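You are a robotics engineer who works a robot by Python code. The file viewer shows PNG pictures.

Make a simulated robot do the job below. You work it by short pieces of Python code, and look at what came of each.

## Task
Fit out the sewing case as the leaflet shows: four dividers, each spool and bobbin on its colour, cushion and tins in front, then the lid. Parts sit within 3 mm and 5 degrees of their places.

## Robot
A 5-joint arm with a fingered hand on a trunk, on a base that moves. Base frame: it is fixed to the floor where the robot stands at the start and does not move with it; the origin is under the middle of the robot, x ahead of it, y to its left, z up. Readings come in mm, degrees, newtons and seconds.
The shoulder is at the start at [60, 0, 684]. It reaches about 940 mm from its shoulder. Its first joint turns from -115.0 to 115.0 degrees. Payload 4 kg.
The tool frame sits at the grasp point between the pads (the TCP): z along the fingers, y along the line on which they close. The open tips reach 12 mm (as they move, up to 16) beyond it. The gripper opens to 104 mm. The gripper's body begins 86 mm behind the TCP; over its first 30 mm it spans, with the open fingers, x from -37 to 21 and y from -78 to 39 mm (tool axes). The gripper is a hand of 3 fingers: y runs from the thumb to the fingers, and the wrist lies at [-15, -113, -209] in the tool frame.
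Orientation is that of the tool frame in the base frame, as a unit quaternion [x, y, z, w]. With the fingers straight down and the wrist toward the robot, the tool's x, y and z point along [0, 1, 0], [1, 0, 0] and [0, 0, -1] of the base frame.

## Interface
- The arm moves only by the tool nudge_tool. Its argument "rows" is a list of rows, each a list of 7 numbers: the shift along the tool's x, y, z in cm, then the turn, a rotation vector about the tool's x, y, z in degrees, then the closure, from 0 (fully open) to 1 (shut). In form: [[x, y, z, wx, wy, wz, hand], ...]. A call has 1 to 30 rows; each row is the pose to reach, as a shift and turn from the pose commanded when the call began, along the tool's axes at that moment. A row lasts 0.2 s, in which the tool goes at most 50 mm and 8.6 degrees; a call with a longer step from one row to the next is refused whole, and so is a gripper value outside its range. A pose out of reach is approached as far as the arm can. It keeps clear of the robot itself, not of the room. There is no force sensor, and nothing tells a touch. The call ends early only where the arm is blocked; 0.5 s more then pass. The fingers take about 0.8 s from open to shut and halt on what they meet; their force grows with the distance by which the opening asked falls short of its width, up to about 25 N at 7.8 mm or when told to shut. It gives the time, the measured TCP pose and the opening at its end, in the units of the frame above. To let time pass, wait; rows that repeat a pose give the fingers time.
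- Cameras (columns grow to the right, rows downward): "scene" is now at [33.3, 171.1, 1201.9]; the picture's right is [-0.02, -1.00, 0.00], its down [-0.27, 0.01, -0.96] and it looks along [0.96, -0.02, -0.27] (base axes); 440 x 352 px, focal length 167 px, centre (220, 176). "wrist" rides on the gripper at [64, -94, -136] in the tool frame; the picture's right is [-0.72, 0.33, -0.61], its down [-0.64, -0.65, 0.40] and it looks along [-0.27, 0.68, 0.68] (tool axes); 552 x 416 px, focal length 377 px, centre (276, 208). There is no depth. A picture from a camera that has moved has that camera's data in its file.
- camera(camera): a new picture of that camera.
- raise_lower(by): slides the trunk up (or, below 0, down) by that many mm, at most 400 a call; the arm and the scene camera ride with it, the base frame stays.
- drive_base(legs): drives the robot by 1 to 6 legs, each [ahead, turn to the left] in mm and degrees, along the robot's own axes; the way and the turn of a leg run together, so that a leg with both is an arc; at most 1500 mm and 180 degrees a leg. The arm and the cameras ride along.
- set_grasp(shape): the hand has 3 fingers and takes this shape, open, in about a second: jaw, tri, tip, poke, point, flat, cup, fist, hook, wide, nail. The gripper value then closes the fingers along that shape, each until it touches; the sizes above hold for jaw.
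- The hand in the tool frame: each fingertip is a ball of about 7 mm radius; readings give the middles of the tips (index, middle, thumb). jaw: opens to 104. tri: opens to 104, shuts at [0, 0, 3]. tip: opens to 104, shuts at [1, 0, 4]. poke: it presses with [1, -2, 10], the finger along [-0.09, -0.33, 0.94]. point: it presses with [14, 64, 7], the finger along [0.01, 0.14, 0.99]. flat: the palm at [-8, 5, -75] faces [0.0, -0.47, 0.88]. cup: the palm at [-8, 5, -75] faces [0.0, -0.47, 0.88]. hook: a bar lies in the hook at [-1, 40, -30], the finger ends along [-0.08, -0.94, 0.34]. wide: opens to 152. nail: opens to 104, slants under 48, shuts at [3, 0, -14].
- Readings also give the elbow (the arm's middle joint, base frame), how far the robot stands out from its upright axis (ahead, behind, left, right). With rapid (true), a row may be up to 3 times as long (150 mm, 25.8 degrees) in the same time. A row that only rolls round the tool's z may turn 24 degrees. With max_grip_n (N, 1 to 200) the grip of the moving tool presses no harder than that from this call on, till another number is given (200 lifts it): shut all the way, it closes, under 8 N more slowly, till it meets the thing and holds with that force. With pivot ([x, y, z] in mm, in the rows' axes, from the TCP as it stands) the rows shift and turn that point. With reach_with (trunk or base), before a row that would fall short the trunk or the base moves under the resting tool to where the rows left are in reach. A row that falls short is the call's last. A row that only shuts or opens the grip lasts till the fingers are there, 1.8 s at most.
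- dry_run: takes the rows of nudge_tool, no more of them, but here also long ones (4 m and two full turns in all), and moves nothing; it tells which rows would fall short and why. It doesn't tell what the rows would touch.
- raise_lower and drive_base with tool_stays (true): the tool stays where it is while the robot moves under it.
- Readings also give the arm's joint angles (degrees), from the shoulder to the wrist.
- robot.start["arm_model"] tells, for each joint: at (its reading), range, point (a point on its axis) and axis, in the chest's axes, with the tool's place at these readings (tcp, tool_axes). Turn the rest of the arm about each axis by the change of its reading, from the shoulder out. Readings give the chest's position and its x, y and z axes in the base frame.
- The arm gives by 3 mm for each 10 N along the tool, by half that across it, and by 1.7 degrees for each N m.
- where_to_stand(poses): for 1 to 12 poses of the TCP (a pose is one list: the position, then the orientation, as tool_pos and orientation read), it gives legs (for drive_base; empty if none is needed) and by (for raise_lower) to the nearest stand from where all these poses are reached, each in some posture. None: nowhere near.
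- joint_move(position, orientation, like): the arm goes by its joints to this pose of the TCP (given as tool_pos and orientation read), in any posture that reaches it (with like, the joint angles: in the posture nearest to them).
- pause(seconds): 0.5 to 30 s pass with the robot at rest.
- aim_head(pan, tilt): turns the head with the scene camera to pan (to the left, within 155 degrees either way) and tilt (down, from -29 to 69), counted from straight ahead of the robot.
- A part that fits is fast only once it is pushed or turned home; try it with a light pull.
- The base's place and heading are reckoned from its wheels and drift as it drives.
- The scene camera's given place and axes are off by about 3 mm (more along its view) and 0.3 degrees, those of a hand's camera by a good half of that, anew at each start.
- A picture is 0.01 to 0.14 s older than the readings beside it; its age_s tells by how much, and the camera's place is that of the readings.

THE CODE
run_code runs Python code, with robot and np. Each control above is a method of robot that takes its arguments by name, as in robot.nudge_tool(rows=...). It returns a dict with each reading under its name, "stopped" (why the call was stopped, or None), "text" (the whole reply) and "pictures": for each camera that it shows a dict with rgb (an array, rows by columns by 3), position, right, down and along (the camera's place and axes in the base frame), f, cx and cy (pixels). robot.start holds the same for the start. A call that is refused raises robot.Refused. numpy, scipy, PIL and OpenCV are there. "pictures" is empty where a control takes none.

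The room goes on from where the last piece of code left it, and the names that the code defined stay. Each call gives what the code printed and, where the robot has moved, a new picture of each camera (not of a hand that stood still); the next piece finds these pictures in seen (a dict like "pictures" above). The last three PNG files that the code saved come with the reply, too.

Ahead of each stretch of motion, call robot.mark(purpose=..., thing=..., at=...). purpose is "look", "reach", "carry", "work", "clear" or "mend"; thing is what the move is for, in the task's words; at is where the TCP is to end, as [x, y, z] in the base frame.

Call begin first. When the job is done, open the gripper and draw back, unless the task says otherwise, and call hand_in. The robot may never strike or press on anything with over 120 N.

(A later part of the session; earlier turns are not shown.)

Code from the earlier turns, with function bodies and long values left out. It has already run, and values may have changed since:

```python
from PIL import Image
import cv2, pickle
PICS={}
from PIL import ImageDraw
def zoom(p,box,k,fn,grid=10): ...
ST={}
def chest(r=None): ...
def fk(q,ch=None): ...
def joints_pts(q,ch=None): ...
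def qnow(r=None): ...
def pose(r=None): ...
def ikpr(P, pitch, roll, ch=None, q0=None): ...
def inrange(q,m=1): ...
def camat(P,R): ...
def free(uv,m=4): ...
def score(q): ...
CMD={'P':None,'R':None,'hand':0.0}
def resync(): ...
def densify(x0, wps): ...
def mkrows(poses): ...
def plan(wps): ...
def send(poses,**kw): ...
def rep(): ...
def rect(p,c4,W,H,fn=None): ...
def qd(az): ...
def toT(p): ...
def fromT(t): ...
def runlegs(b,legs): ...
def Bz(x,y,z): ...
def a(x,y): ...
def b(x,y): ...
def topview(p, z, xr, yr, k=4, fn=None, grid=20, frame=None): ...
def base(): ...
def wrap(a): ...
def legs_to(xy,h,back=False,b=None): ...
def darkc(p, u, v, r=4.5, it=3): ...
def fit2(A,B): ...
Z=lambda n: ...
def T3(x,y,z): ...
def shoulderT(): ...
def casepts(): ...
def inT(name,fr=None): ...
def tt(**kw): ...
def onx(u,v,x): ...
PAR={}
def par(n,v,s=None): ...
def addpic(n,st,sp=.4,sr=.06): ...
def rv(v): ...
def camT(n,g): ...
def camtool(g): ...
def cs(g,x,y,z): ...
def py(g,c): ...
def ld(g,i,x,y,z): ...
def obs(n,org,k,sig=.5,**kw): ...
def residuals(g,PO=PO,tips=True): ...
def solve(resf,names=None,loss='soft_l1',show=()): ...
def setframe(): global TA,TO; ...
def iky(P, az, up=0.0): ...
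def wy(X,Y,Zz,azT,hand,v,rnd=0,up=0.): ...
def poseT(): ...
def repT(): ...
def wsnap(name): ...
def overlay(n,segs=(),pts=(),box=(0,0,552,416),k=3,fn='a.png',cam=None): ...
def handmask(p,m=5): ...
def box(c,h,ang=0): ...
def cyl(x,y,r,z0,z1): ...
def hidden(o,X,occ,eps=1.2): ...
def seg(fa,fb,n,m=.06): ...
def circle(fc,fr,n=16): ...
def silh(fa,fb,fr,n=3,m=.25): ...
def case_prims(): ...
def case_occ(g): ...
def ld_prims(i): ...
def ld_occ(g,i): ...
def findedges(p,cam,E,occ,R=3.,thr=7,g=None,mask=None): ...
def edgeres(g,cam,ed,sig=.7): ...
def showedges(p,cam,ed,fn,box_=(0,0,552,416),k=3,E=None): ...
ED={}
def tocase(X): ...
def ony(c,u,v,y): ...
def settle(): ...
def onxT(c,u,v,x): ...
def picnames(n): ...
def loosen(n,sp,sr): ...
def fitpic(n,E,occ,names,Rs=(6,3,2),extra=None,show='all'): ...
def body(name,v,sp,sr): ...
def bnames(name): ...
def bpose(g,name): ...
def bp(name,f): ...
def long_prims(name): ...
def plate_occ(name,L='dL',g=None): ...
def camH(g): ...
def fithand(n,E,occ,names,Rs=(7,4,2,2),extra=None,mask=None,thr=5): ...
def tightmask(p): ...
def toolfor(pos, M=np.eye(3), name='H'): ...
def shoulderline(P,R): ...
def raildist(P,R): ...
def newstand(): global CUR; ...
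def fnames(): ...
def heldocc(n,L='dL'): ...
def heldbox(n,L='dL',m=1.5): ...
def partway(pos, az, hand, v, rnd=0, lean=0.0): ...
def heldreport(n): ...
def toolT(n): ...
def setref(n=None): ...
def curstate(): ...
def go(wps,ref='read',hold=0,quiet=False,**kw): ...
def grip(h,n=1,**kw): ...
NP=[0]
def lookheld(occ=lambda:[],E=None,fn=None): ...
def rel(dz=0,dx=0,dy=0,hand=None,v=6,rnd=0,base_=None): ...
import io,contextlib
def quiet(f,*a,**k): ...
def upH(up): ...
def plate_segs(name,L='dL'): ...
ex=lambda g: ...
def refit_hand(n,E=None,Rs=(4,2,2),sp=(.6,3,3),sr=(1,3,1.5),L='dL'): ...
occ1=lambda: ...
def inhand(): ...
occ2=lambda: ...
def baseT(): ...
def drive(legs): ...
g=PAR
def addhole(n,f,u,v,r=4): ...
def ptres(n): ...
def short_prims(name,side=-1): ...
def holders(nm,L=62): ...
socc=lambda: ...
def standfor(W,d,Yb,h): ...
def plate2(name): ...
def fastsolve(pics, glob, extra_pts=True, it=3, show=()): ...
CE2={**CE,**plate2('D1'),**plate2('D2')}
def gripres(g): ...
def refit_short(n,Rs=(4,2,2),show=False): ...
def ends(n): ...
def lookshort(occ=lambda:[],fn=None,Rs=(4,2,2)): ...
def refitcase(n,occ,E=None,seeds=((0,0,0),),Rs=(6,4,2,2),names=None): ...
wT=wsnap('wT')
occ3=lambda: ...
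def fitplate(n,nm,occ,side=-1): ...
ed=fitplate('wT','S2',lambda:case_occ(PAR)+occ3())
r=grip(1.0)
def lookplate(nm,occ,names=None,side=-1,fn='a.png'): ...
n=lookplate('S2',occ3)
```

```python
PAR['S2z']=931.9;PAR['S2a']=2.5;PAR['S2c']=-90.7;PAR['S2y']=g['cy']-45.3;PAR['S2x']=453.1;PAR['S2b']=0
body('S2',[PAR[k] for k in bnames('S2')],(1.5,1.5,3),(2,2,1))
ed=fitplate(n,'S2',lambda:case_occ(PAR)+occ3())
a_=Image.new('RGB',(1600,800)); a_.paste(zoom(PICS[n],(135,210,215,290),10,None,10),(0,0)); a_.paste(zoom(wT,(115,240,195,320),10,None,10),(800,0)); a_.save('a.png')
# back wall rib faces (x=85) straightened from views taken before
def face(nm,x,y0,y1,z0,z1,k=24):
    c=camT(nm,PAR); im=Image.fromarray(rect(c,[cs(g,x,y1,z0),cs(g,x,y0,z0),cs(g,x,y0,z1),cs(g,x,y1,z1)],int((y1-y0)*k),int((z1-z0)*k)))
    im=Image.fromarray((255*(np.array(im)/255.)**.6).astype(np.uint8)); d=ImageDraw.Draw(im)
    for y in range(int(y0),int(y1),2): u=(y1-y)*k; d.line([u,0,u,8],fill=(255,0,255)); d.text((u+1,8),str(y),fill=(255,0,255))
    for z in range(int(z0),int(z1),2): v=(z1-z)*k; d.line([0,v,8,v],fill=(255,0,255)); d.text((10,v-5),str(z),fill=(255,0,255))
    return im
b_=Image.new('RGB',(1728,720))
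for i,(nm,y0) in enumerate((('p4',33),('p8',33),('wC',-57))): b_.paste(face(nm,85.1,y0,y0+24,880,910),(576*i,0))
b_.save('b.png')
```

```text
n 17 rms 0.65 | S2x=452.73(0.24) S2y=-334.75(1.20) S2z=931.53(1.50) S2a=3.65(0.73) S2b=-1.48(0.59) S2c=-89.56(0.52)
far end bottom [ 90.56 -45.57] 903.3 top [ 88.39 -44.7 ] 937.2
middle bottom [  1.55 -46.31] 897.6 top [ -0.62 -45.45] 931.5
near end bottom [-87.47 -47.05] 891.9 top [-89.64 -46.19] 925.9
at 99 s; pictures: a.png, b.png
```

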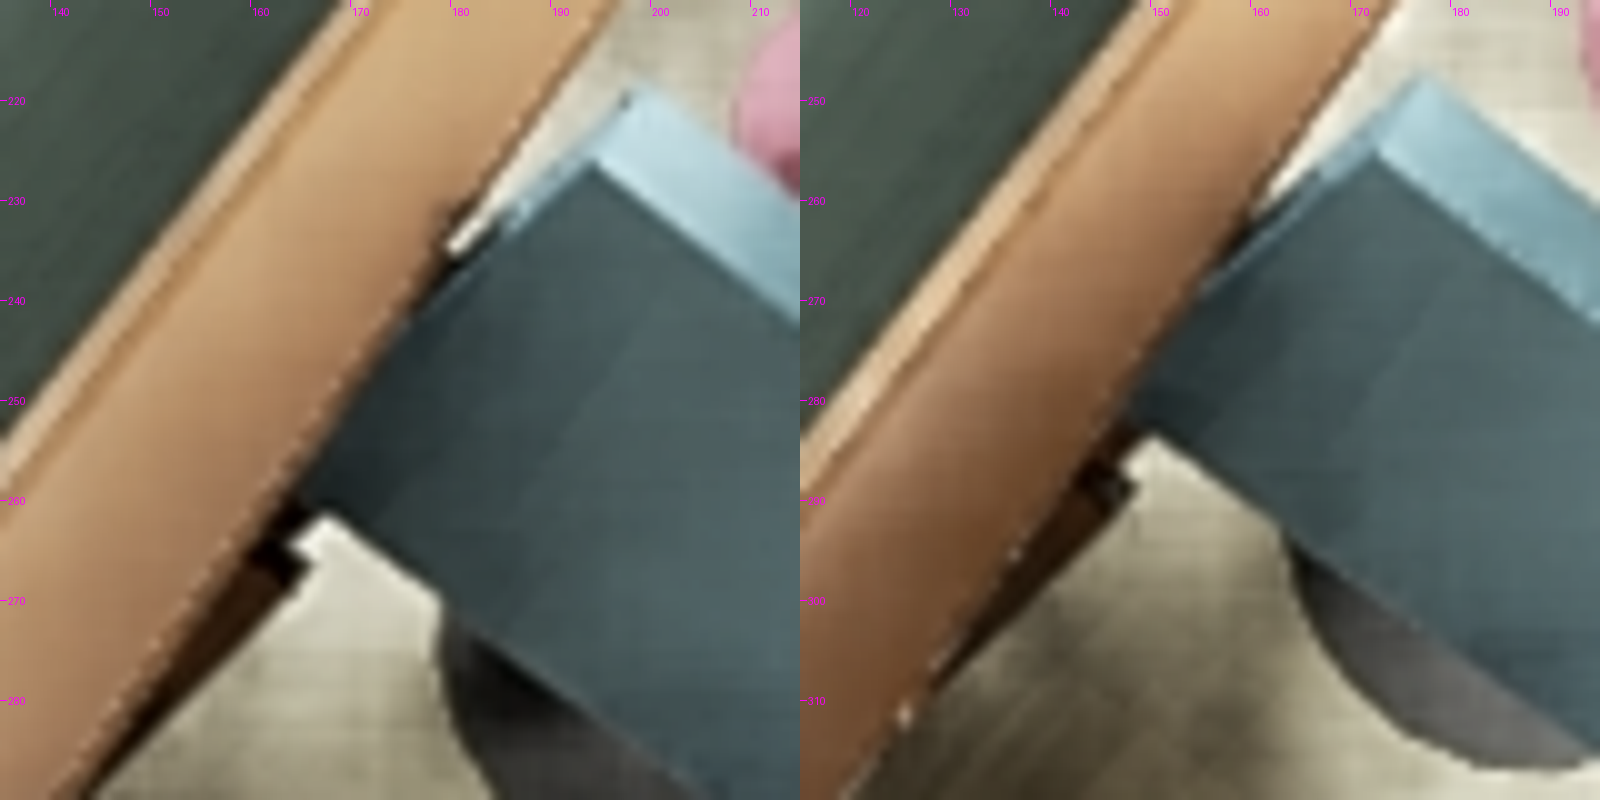

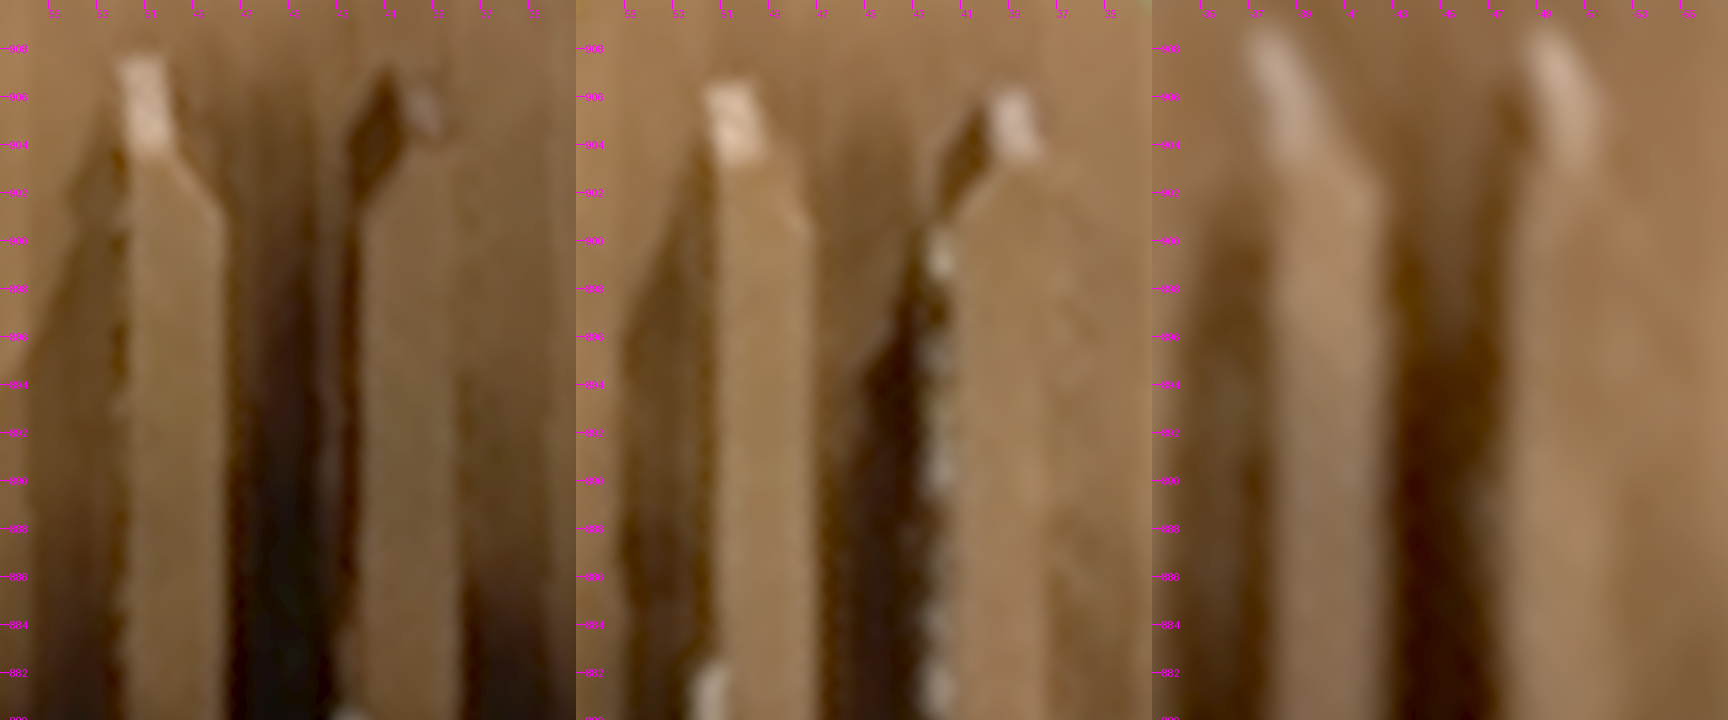

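```python
go([rel(-.5,dy=1.5,v=1.5,rnd=.3),rel(-2.5,dy=1.7,v=1.5)],ref='keep',hold=1)
NP[0]+=1; n=f'p{NP[0]}'; wsnap(n); loosen(n,1.2,.12)
refitcase(n,lambda:case_occ(PAR)+occ3()); print('tool',toolT(n)[0],'cmd',toT(CMD['P']),CMD['P'][2],ST['fingertips'])
zoom(PICS[n],(100,130,420,416),4,'a.png',20);
```

```text
t 99.8 P [1030.   152.3  928.6] err [-0.45 -2.33  8.6 ] rot err [-0.74 -0.1  -0.01] w 1.1 q [-93.2  50.4  71.2  17.1   6.2] chest [1044.4, 886.6, 1092.7] base [1040.1, 887.7, 179.0]
case fit 67 of 88 rms 0.85 [-0.19  0.7  -0.59 -0.08  0.12  0.04]
tool [ 501.34 -334.08  927.68] cmd [ 501.35 -331.79] 920.0 [[6.5, 6.5, 4.4], [-12.8, 7.2, 4.3], [1.2, -7.0, 1.7]]
at 100 s; pictures: scene, wrist, a.png
```

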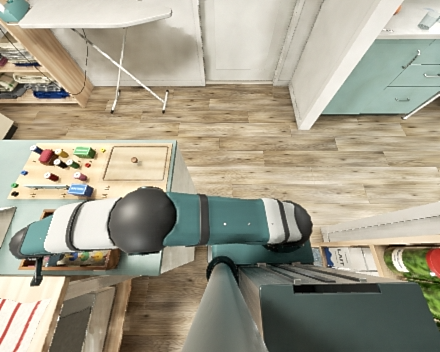

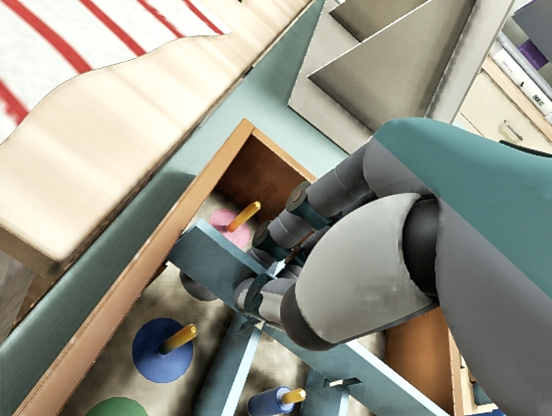

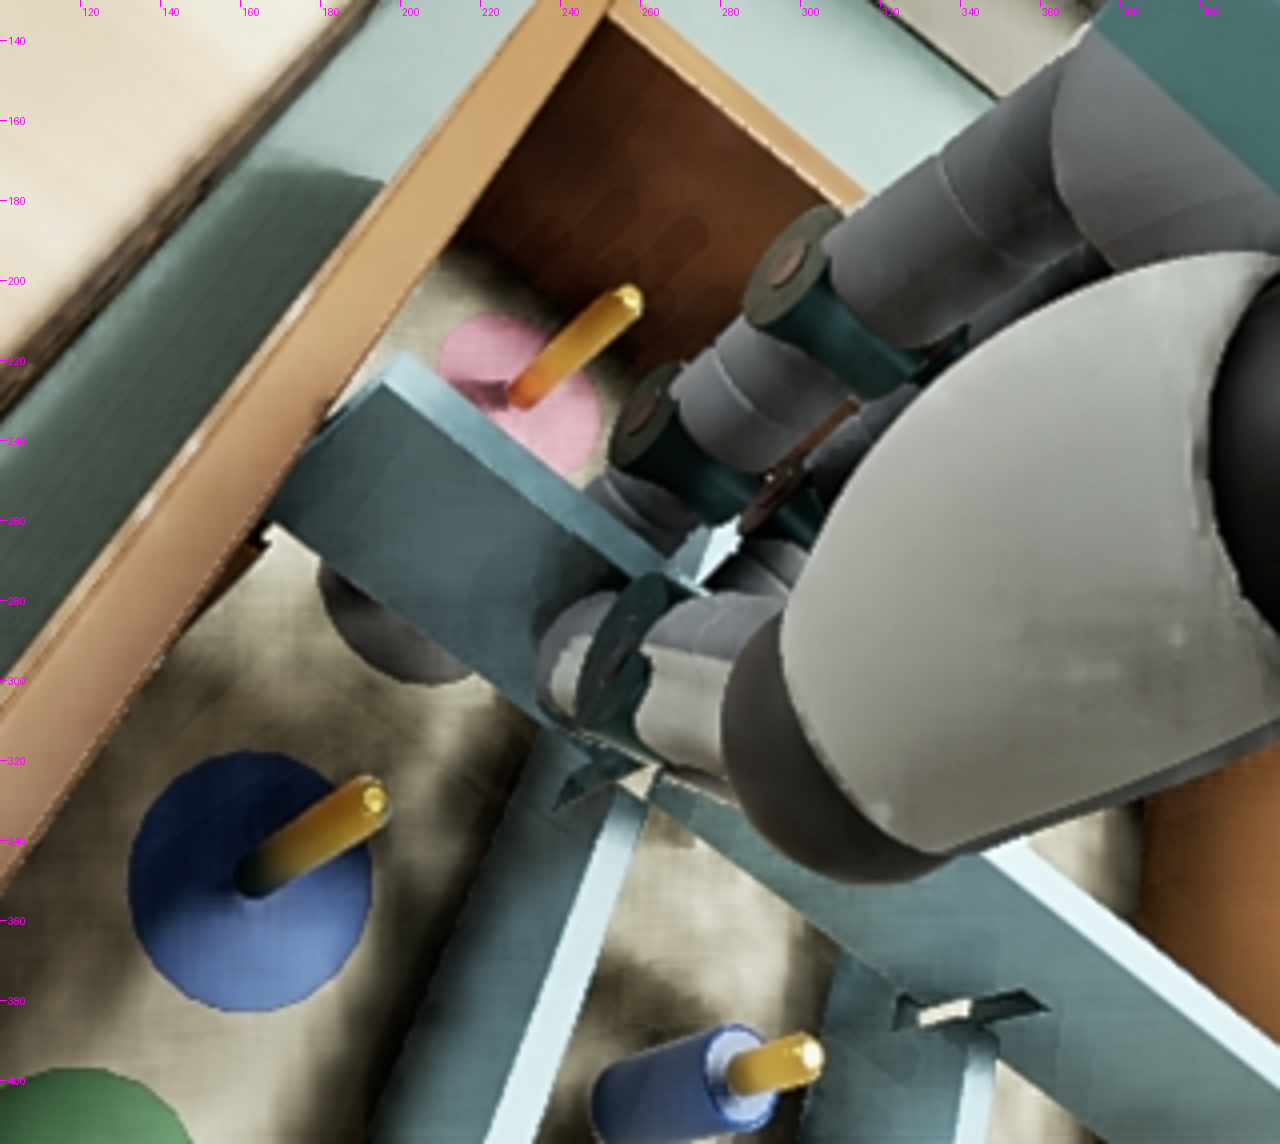

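```python
go([rel(1.5,dx=-2,dy=.2,v=1.5,rnd=.3),rel(4.5,dx=-2.2,dy=1.5,v=1.5)],ref='keep',hold=2)
def peek(box_=(100,130,420,416),k=4,occ=occ3,fn='a.png'):
    NP[0]+=1; n=f'p{NP[0]}'; wsnap(n); loosen(n,1.5,.12)
    refitcase(n,lambda:case_occ(PAR)+occ()); print('tool',toolT(n)[0],'cmd',toT(CMD['P']),CMD['P'][2],ST['fingertips'],ST['chest axes'][2])
    zoom(PICS[n],box_,k,fn,20); return n
n=peek()
```

```text
t 101.1 P [1028.3  152.8  927.9] err [-0.01 -3.41  3.4 ] rot err [-0.52  0.02  0.03] w 2.1 q [-93.1  50.1  71.5  17.1   6.1] chest [1044.3, 886.3, 1093.1] base [1040.1, 887.7, 179.0]
case fit 67 of 89 rms 0.89 [-1.55  0.78 -0.27 -0.08  0.15  0.03]
tool [ 500.26 -333.58  927.78] cmd [ 499.15 -330.29] 924.5 [[6.5, 6.5, 4.4], [-10.0, 7.6, 3.5], [1.1, -5.7, 2.6]] [0.0003, -0.001, 1.0]
at 101 s; pictures: scene, wrist, a.png
```

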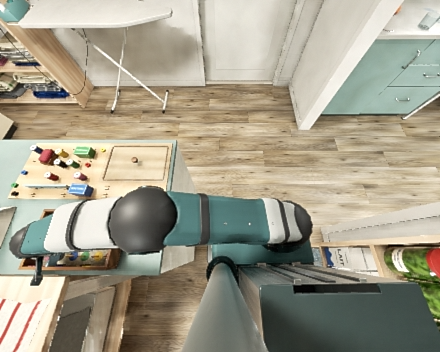

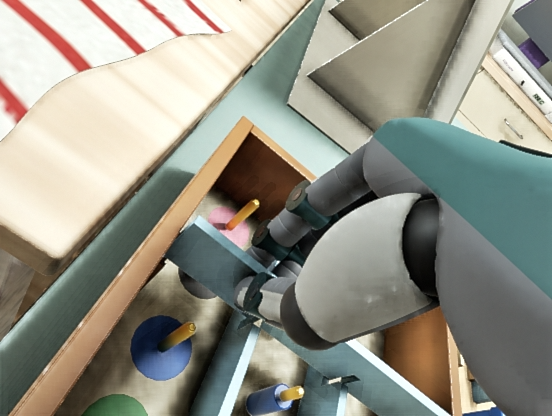

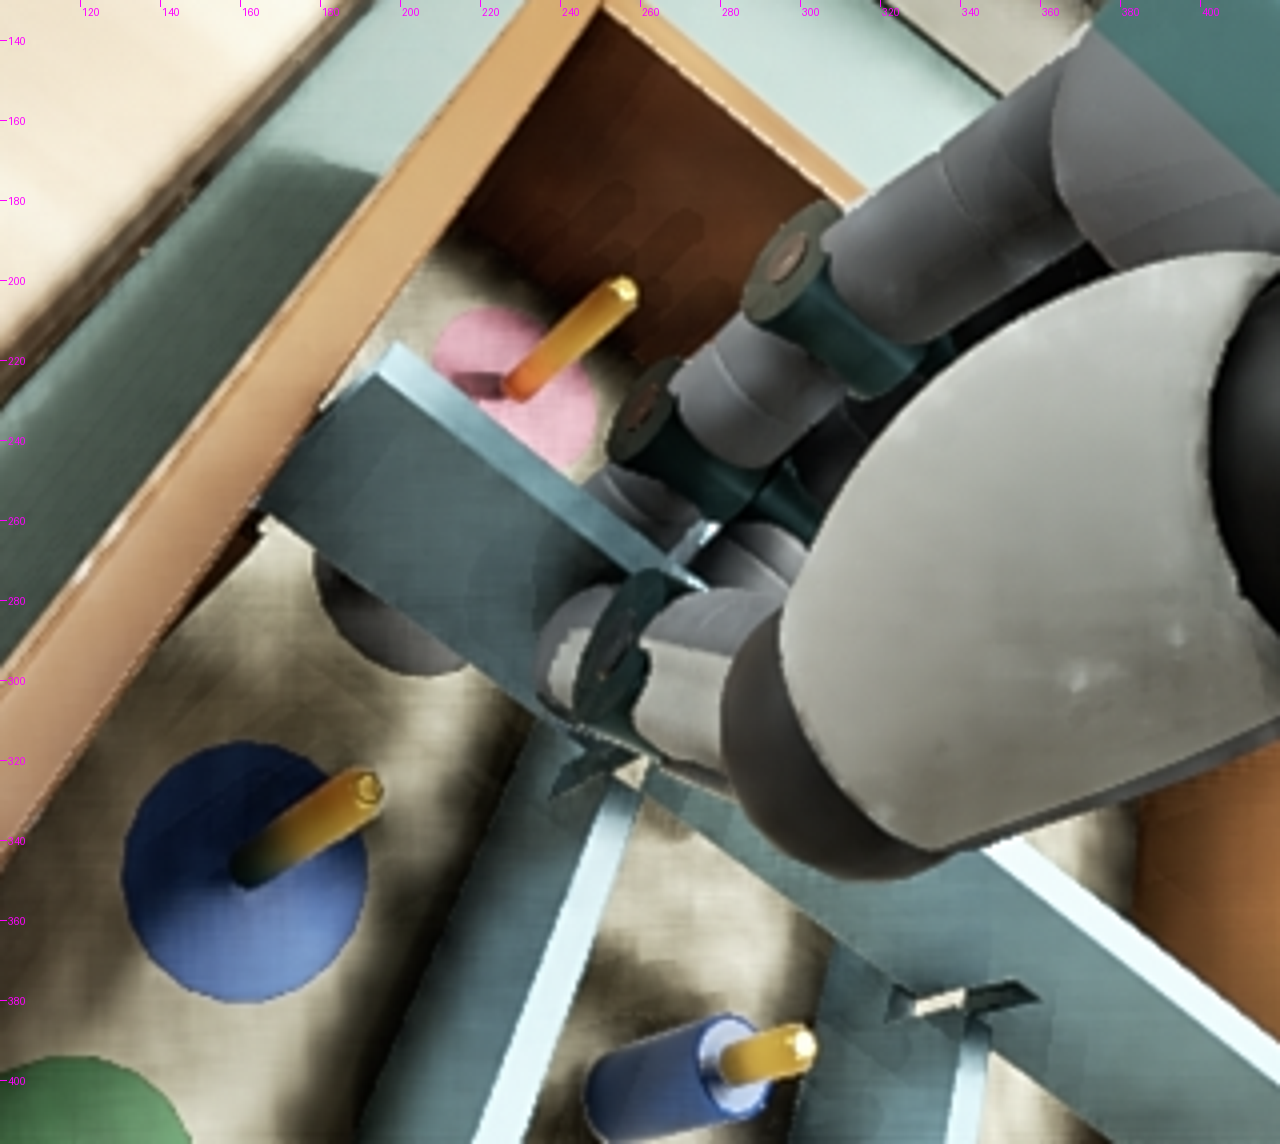

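```python
go_pics=['p11','p12','wT','p14','p15','p16']; print(n)
def fullmask(p):
    M=tightmask(p); cv2.fillPoly(M,[np.array([(240,324),(285,336),(297,348),(330,356),(345,349),(345,416),(240,416)])],0); return M
body('S2',[453.,g['cy']-45.5,931.3,3.,0,-90.6],(1.5,1.5,3),(2,3,1))
for k in ('D1','D2'): body(k,[PAR[a_] for a_ in bnames(k)],(.4,.7,.7),(.3,1,.2))
CE3={k:v for k,v in CE2.items() if k not in('backfloor','leftfloor')}
for it in range(3):
    for nn in go_pics:
        loosen(nn,2,.2)
        ED[nn]=findedges(PICS[nn],camT(nn,PAR),{**CE3,**short_prims('S2')},case_occ(PAR)+occ3(),3 if it==0 else 2,thr=4,mask=fullmask(PICS[nn]) if nn!='wT' else None)
    with contextlib.redirect_stdout(io.StringIO()) as s: fastsolve(go_pics,bnames('S2')+bnames('D1')+bnames('D2'),it=2)
print(s.getvalue())
o,M=bpose(PAR,'S2')
for k,y in (('far end',89.2),('far rib',85),('far notch',30),('near notch',-30),('near end',-89.2)):
    X=o+M@np.array([0,y,-34]); T_=o+M@np.array([0,y,0]); print(k,'bottom',tocase(X),X[2].round(1),'top',tocase(T_),T_[2].round(1))
for nn in ('wT','p16'):
    print(nn,{e[0]:round(float(np.mean(edgeres(PAR,camT(nn,PAR),[e])))*.7,1) for e in ED[nn]})
showedges(PICS['p16'],camT('p16',PAR),ED['p16'],'a.png',(100,110,450,416),4)
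```

```text
p16
{'p11': 1.12, 'p12': 1.13, 'wT': 0.84, 'p14': 0.73, 'p15': 0.73, 'p16': 0.78}
S2x=453.18(0.07) S2y=-333.81(0.20) S2z=932.93(0.23) S2a=3.12(0.16) S2b=-1.74(0.15) S2c=-89.97(0.12) D1x=483.42(0.10) D1y=-288.69(0.21) D1z=904.07(0.25) D1a=0.04(0.27) D1b=-0.45(0.95) D1c=0.28(0.09) D2x=423.18(0.19) D2y=-289.63(0.25) D2z=904.26(0.36) D2a=0.04(0.27) D2b=-0.45(0.96) D2c=0.11(0.14)

far end bottom [ 90.74 -45.44] 903.9 top [ 88.89 -44.41] 937.8
far rib bottom [ 86.55 -45.45] 903.6 top [ 84.7  -44.42] 937.6
far notch bottom [ 31.63 -45.51] 900.6 top [ 29.78 -44.48] 934.6
near notch bottom [-28.28 -45.57] 897.4 top [-30.13 -44.54] 931.3
near end bottom [-87.39 -45.64] 894.1 top [-89.24 -44.61] 928.1
wT {'BLBRti': -0.2, 'FRBRti': 0.1, 'BLBRto': 0.4, 'FRBRto': -0.0, 'discgreen': -0.7, 'ltgreen': -1.1, 'discblue': -0.3, 'pinblue': 0.3, 'postblue': -0.6, 'postbblue': 0.2, 'ltblue': -1.2, 'discblack': -0.3, 'ltblack': -0.2, 'discpink': -0.1, 'pinpink': 0.2, 'ltpink': -0.7, 'D1top11': -0.2, 'D1top-11': -0.4, 'D1nt-11': 0.6, 'D2top11': 0.5, 'D2top-11': -0.2, 'D2nt-11': 0.0, 'S2top1': -0.2, 'S2end1': -0.4, 'S2endv1': -0.6, 'S2top-1': -0.1, 'S2n-11': -0.2, 'S2n-1-1': 0.1, 'S2nb-1': 0.2, 'S2bot0': 0.0, 'S2bot1': 0.2, 'S2bot2': -0.1}
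p16 {'FLFRti': -0.2, 'BLBRti': -0.3, 'FRBRti': 0.1, 'FLFRto': -0.3, 'BLBRto': 0.7, 'FRBRto': -0.0, 'discgreen': -0.6, 'ltgreen': 0.1, 'discblue': -0.4, 'pinblue': 0.3, 'postblue': 0.3, 'postbblue': -0.1, 'ltblue': -0.6, 'discblack': -0.3, 'ltblack': -0.6, 'discpink': -0.1, 'pinpink': 0.4, 'ltpink': -0.9, 'D1top11': 0.2, 'D1top-11': -0.2, 'D2top11': 0.6, 'D2top-11': -0.5, 'D2nt-11': 0.2, 'S2top1': -0.1, 'S2end1': 1.5, 'S2endv1': -0.4, 'S2top-1': -0.0, 'S2n-11': 0.0, 'S2n-1-1': 0.2, 'S2nb-1': 0.2, 'S2bot0': -0.1, 'S2bot1': 0.4, 'S2bot2': 0.3}
at 101 s; pictures: a.png
```

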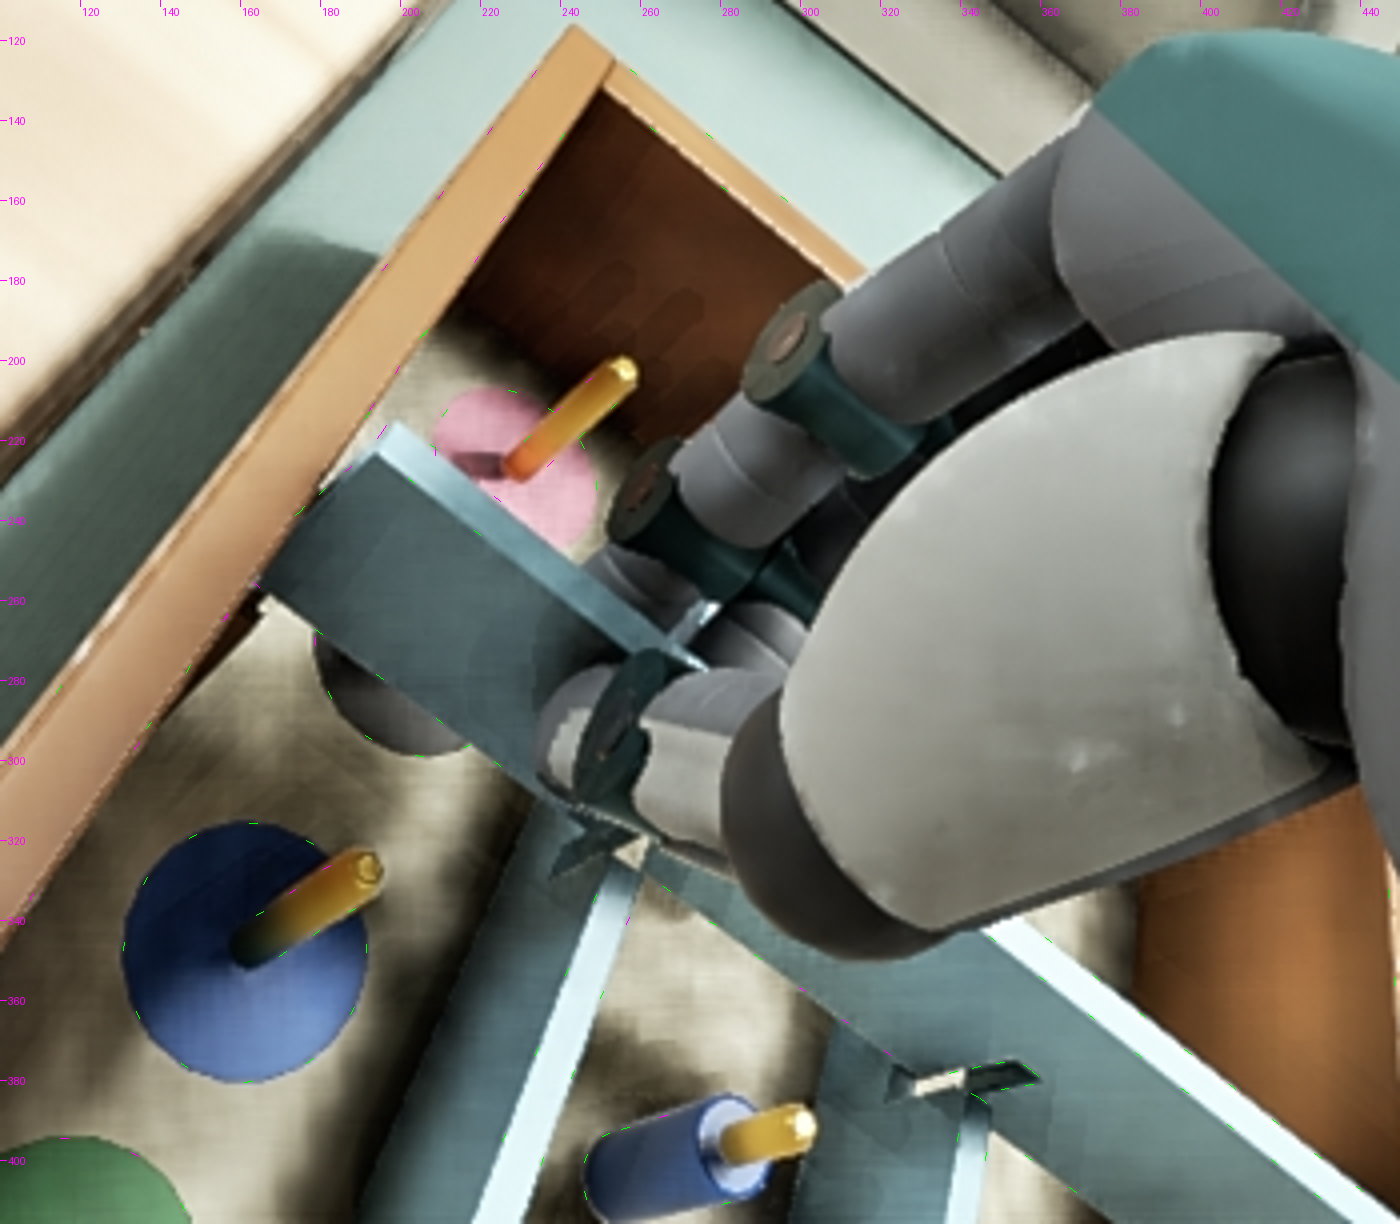

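```python
go([rel(0,dx=2,dy=-4,v=3,rnd=1),rel(.5,dx=6.2,dy=-4,v=2)],ref='keep',hold=2)
n=peek()
```

```text
t 102.4 P [1031.2  151.3  928.5] err [-3.15 -0.67  3.5 ] rot err [-0.12 -0.12 -0.3 ] w 1.8 q [-93.3  50.8  70.2  18.2   6.3] chest [1043.5, 886.9, 1093.0] base [1040.0, 887.7, 179.0]
case fit 68 of 87 rms 0.84 [-0.17  1.61  1.26 -0.06  0.13 -0.01]
tool [ 502.69 -334.72  928.39] cmd [ 505.35 -334.29] 925.0 [[5.4, 5.7, 2.7], [-11.5, 6.8, 4.5], [-1.4, -8.3, 1.9]] [-0.0003, 0.0, 1.0]
at 102 s; pictures: scene, wrist, a.png
```

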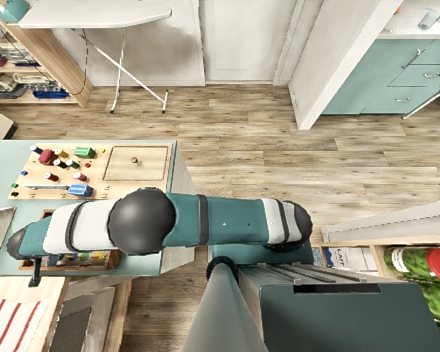

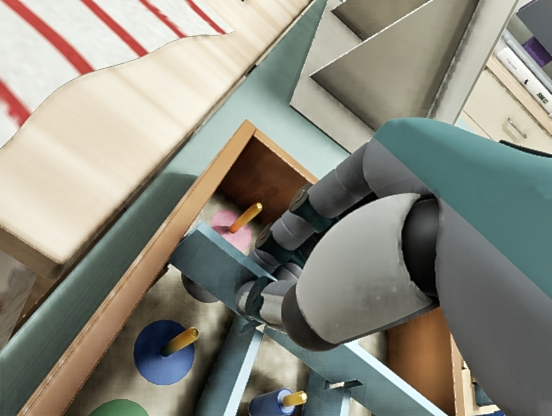

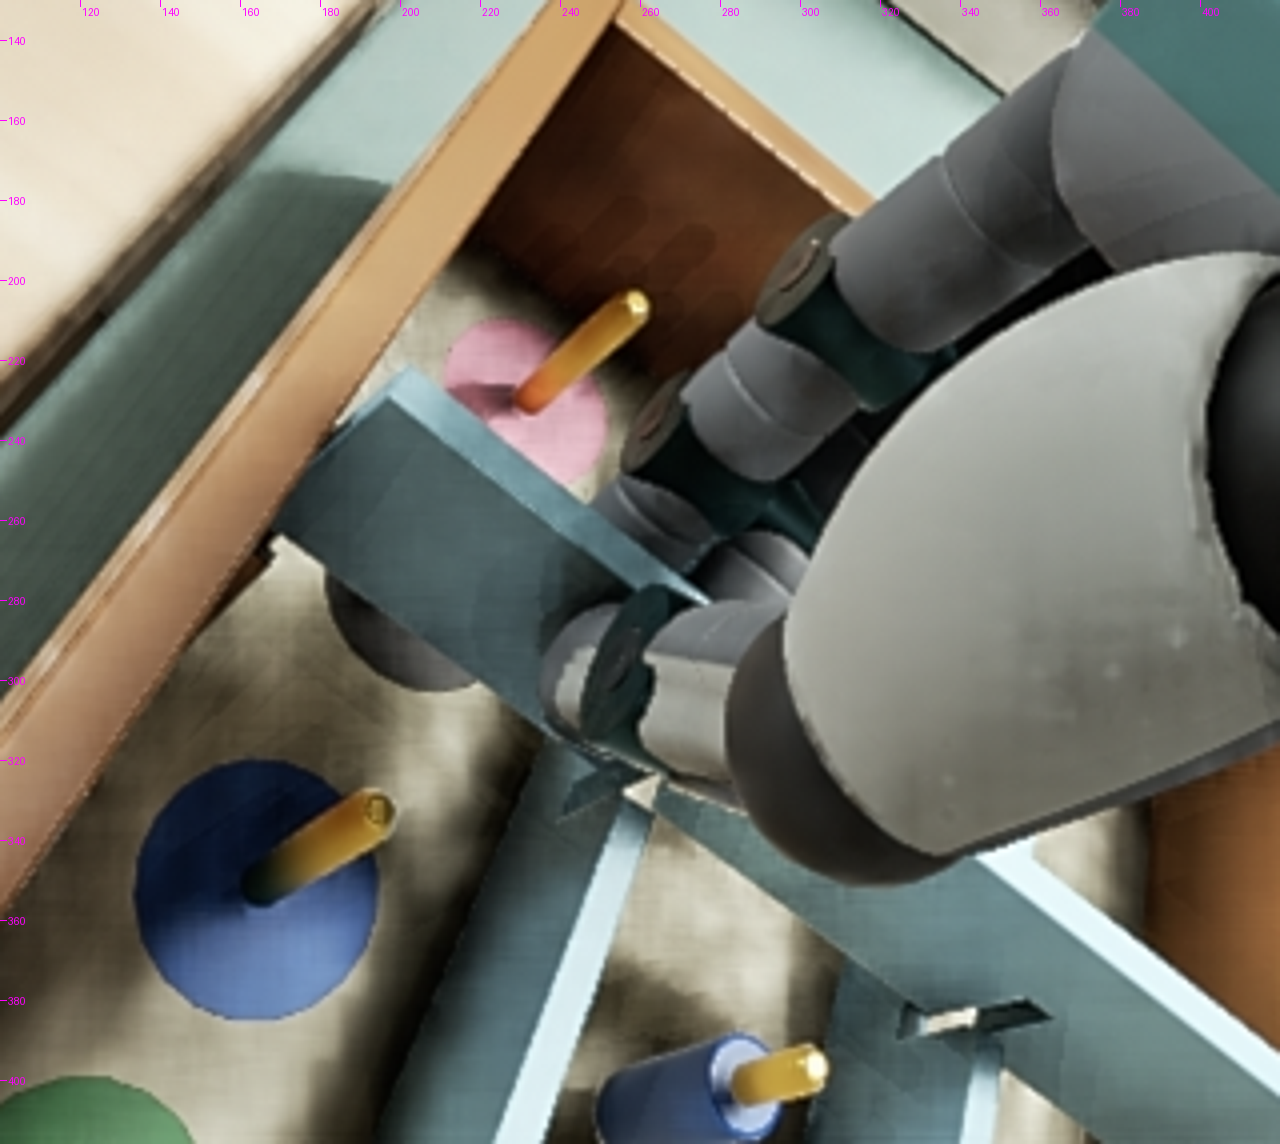

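```python
go([rel(3,dx=-3.3,dy=-.3,v=3)],ref='keep',hold=1)
grip(.87)
go([wy(*cs(g,72,-44.6,931.5),-90.2,.87,10,up=3.5)],ref='keep',hold=1)
r=grip(1.0); print(r['fingertips'],r['chest axes'][2],r['tool_pos'])
go([rel(-8,dx=0,v=3,rnd=1),rel(-8.5,dx=8,v=2.5)],ref='keep',hold=2)
n=peek()
```

```text
t 103.1 P [1030.9  150.9  928.7] err [-0.14 -0.9   0.7 ] rot err [-0.06  0.03 -0.1 ] w 1.8 q [-93.2  50.9  69.9  18.5   6.2] chest [1044.0, 886.8, 1092.9] base [1040.1, 887.7, 179.1]
t 105.7 P [1054.1  151.1  931.7] err [-0.25 -0.48  0.2 ] rot err [-0.05 -0.02 -0.33] w 14.9 q [-94.9  50.7  69.7  18.8   8.2] chest [1044.0, 886.6, 1092.9] base [1040.1, 887.7, 179.0]
[[5.4, 7.3, 2.8], [-11.1, 6.9, 3.6], [0.8, -7.9, 1.6]] [0.0001, -0.0005, 1.0] [1054.3, 150.8, 931.3]
t 108.6 P [1057.8  151.4  925.8] err [-4.54  0.14  2.8 ] rot err [ 0.14  0.23 -0.25] w 1.4 q [-95.3  51.5  69.3  18.6   7.8] chest [1043.0, 886.9, 1093.0] base [1040.0, 887.7, 179.0]
case fit 37 of 42 rms 0.71 [-2.65  1.17 -0.48 -0.02  0.17 -0.17]
tool [ 527.11 -334.05  925.59] cmd [ 533.35 -333.89] 923.0 [[5.5, 6.7, 2.8], [-12.4, 7.2, 4.1], [-0.1, -7.2, 2.1]] [-0.0009, 0.0, 1.0]
at 109 s; pictures: scene, wrist, a.png
```

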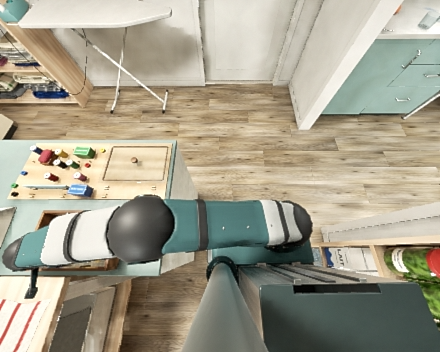

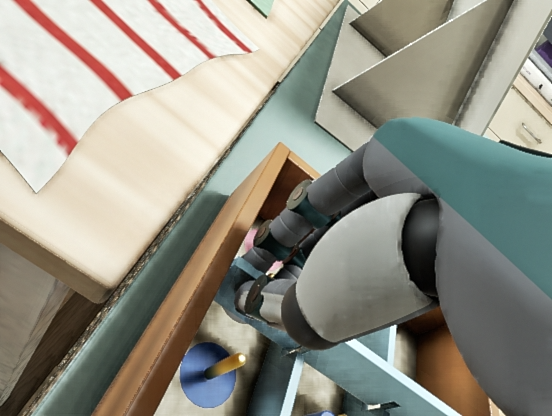

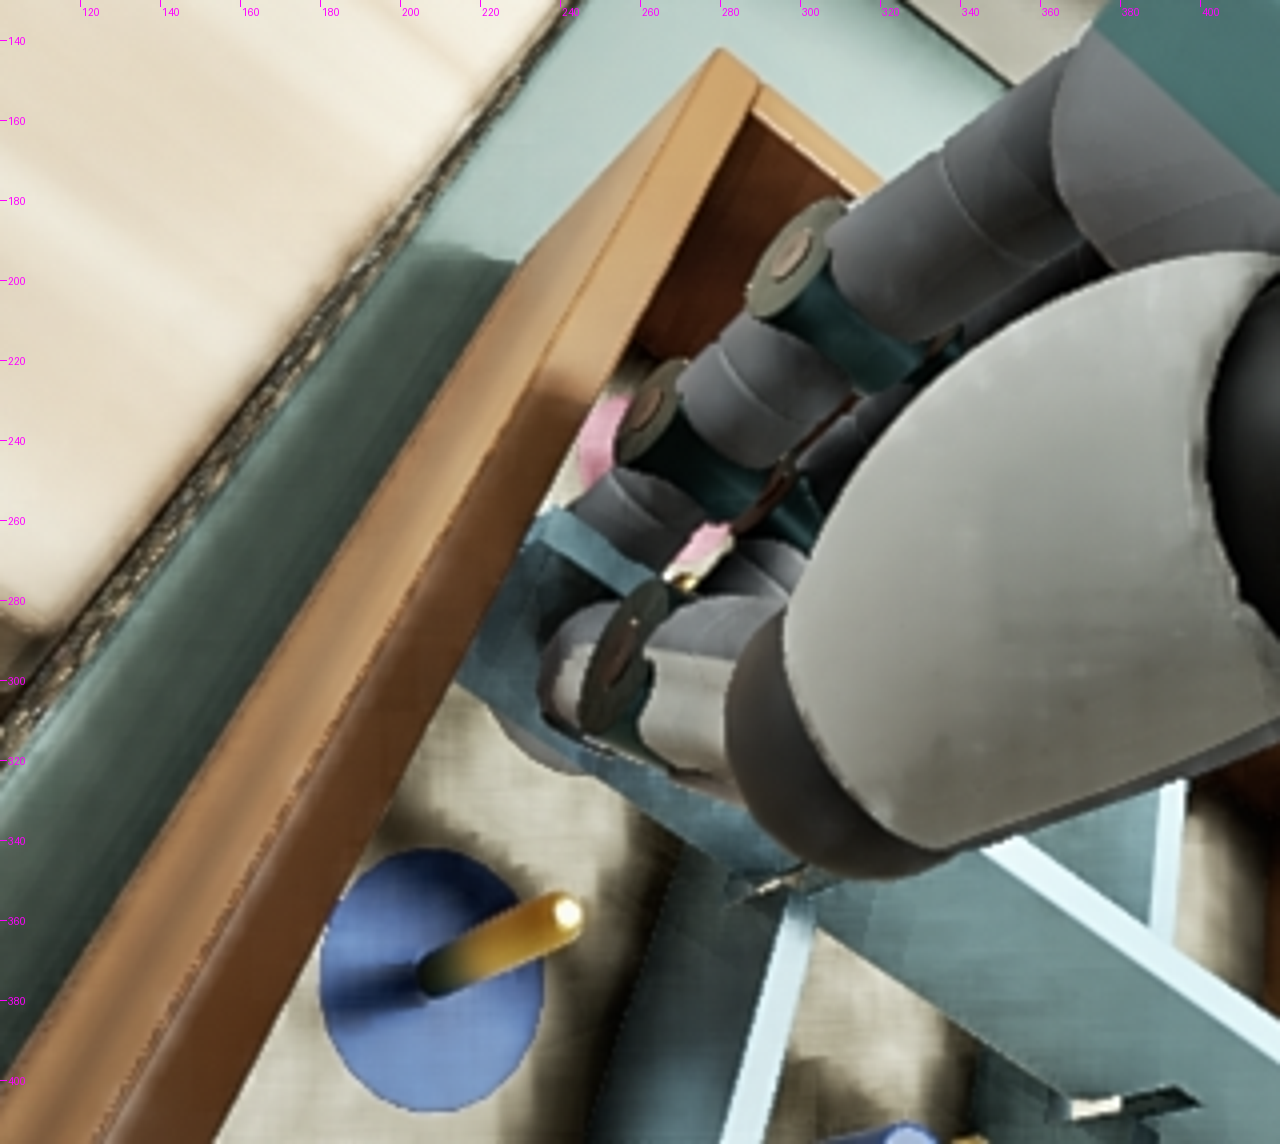

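```python
go([rel(2,dx=-3,v=3,rnd=1),rel(1.5,dx=-7.3,v=3)],ref='keep',hold=1)
NP[0]+=1; n=f'p{NP[0]}'; wsnap(n); loosen(n,1.5,.12)
PAR['S2z']=929.5;PAR['S2a']=1.;PAR['S2b']=0;PAR['S2c']=-90;PAR['S2y']=g['cy']-45;PAR['S2x']=453.5
refitcase(n,lambda:case_occ(PAR)+occ3(),E=CE3,names=picnames(n)+fnames()); setframe(); print([PAR[k] for k in fnames()],'tool',toolT(n)[0],'cmd',toT(CMD['P']),CMD['P'][2],ST['chest axes'][2])
def fitplate(n,nm,occ,side=-1,Rs=(6,4,2,2)):
    for R_ in Rs:
        ed=findedges(PICS[n],camT(n,PAR),short_prims(nm,side),occ(),R_,thr=4,mask=fullmask(PICS[n]) if PICS[n]['tips'][2][1]>-11 else None)
        with contextlib.redirect_stdout(io.StringIO()) as s: solve(lambda g:edgeres(g,camT(n,g),ed),bnames(nm),show='all')
    print(s.getvalue().strip()); o,M=bpose(PAR,nm)
    for k,y in (('far end',89.2),('near end',-89.2)):
        X=o+M@np.array([0,y,-34]); T_=o+M@np.array([0,y,0]); print(k,'bottom',tocase(X),X[2].round(1),'top',tocase(T_),T_[2].round(1))
    return ed
body('S2',[PAR[k] for k in bnames('S2')],(.7,.4,4),(2,1.5,.25))
ed=fitplate(n,'S2',lambda:case_occ(PAR)+occ3())
showedges(PICS[n],camT(n,PAR),ED[n]+ed,'a.png',(100,110,450,416),4)
```

```text
t 109.7 P [1055.9  150.4  925.2] err [ 0.85 -1.15  0.7 ] rot err [-0.28  0.06  0.12] w 1.4 q [-95.   51.1  70.3  17.6   8. ] chest [1044.0, 886.5, 1092.9] base [1040.2, 887.7, 179.1]
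case fit 38 of 47 rms 0.73 [ 0.01  0.   -0.87 -0.02  0.13 -0.  ]
[543.0268956130841, 501.6771583345729, -1.875885776058415] tool [ 525.02 -333.83  925.17] cmd [ 523.21 -333.17] 924.5 [0.0001, -0.0004, 1.0]
n 35 rms 0.44 | S2x=452.75(0.30) S2y=-334.00(0.32) S2z=926.37(0.44) S2a=1.90(0.38) S2b=-0.15(0.35) S2c=-90.06(0.19)
far end bottom [ 89.67 -44.9 ] 895.3 top [ 88.54 -44.81] 929.3
near end bottom [-88.63 -44.68] 889.4 top [-89.76 -44.59] 923.4
at 110 s; pictures: scene, wrist, a.png
```

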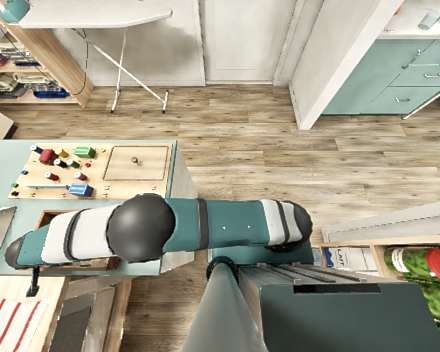

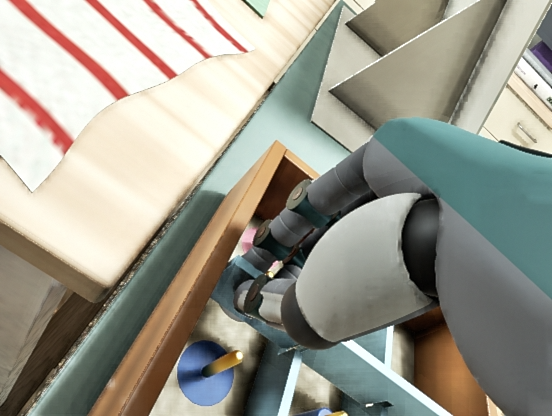

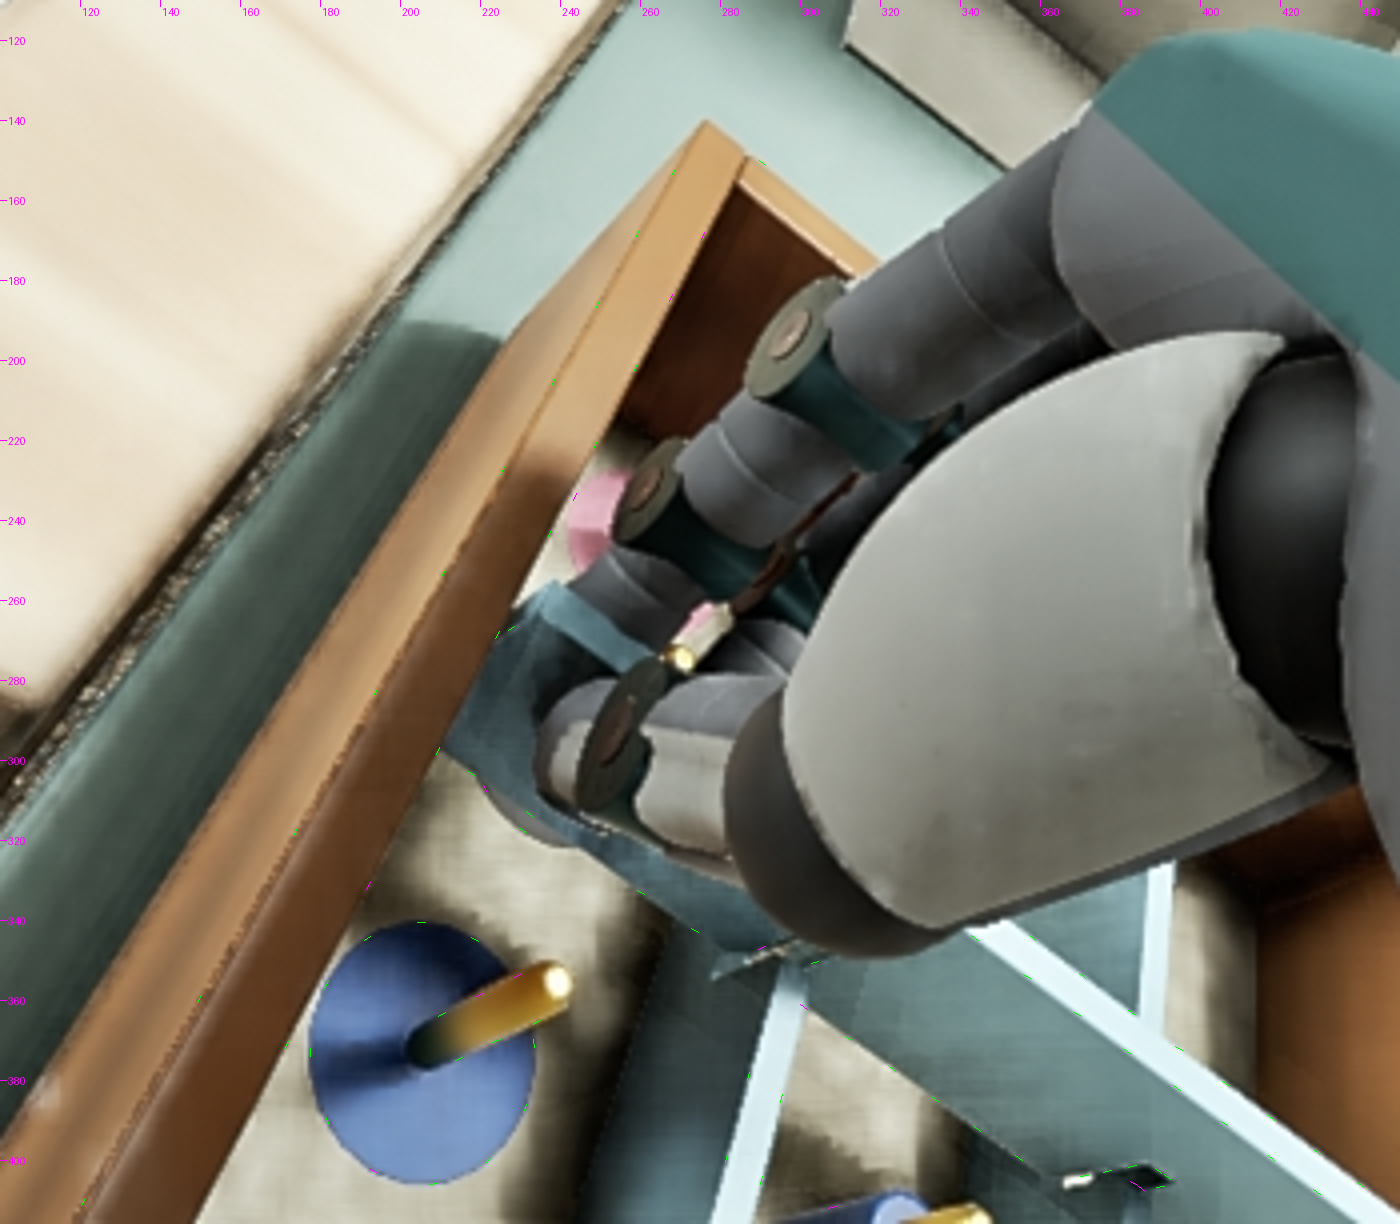

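```python
robot.mark(purpose='carry',thing='rear short divider',at=[float(v) for v in CMD['P']-[0,0,14]])
go([rel(-10,dx=.8,dy=-.5,v=4)],ref='keep',hold=1)
NP[0]+=1; n=f'p{NP[0]}'; wsnap(n); loosen(n,1.,.12)
PAR['S2z']=918;PAR['S2a']=.8
refitcase(n,lambda:case_occ(PAR)+occ3(),E=CE3); print('tool',toolT(n)[0],'cmd',toT(CMD['P']),CMD['P'][2],ST['chest axes'][2])
body('S2',[PAR[k] for k in bnames('S2')],(.7,.4,4),(2,1.5,.25))
ed=fitplate(n,'S2',lambda:case_occ(PAR)+occ3())
showedges(PICS[n],camT(n,PAR),ED[n]+ed,'a.png',(100,110,480,416),4)
```

```text
t 110.7 P [1055.9  150.   915.8] err [ 0.07 -1.03  1.3 ] rot err [-0.19 -0.    0.02] w 1.3 q [-95.1  52.1  70.   16.9   8. ] chest [1043.9, 886.7, 1093.0] base [1040.1, 887.7, 179.0]
case fit 35 of 41 rms 0.82 [-1.39  0.12  0.05  0.    0.22 -0.  ]
tool [ 524.85 -334.49  915.75] cmd [ 524.01 -333.67] 914.5 [0.0001, -0.0002, 1.0]
n 28 rms 0.49 | S2x=452.81(0.50) S2y=-334.03(0.34) S2z=919.36(0.46) S2a=0.52(0.43) S2b=-0.08(0.36) S2c=-90.08(0.23)
far end bottom [ 88.96 -44.92] 886.2 top [ 88.65 -44.87] 920.2
near end bottom [-89.43 -44.63] 884.6 top [-89.74 -44.59] 918.6
at 111 s; pictures: scene, wrist, a.png
```

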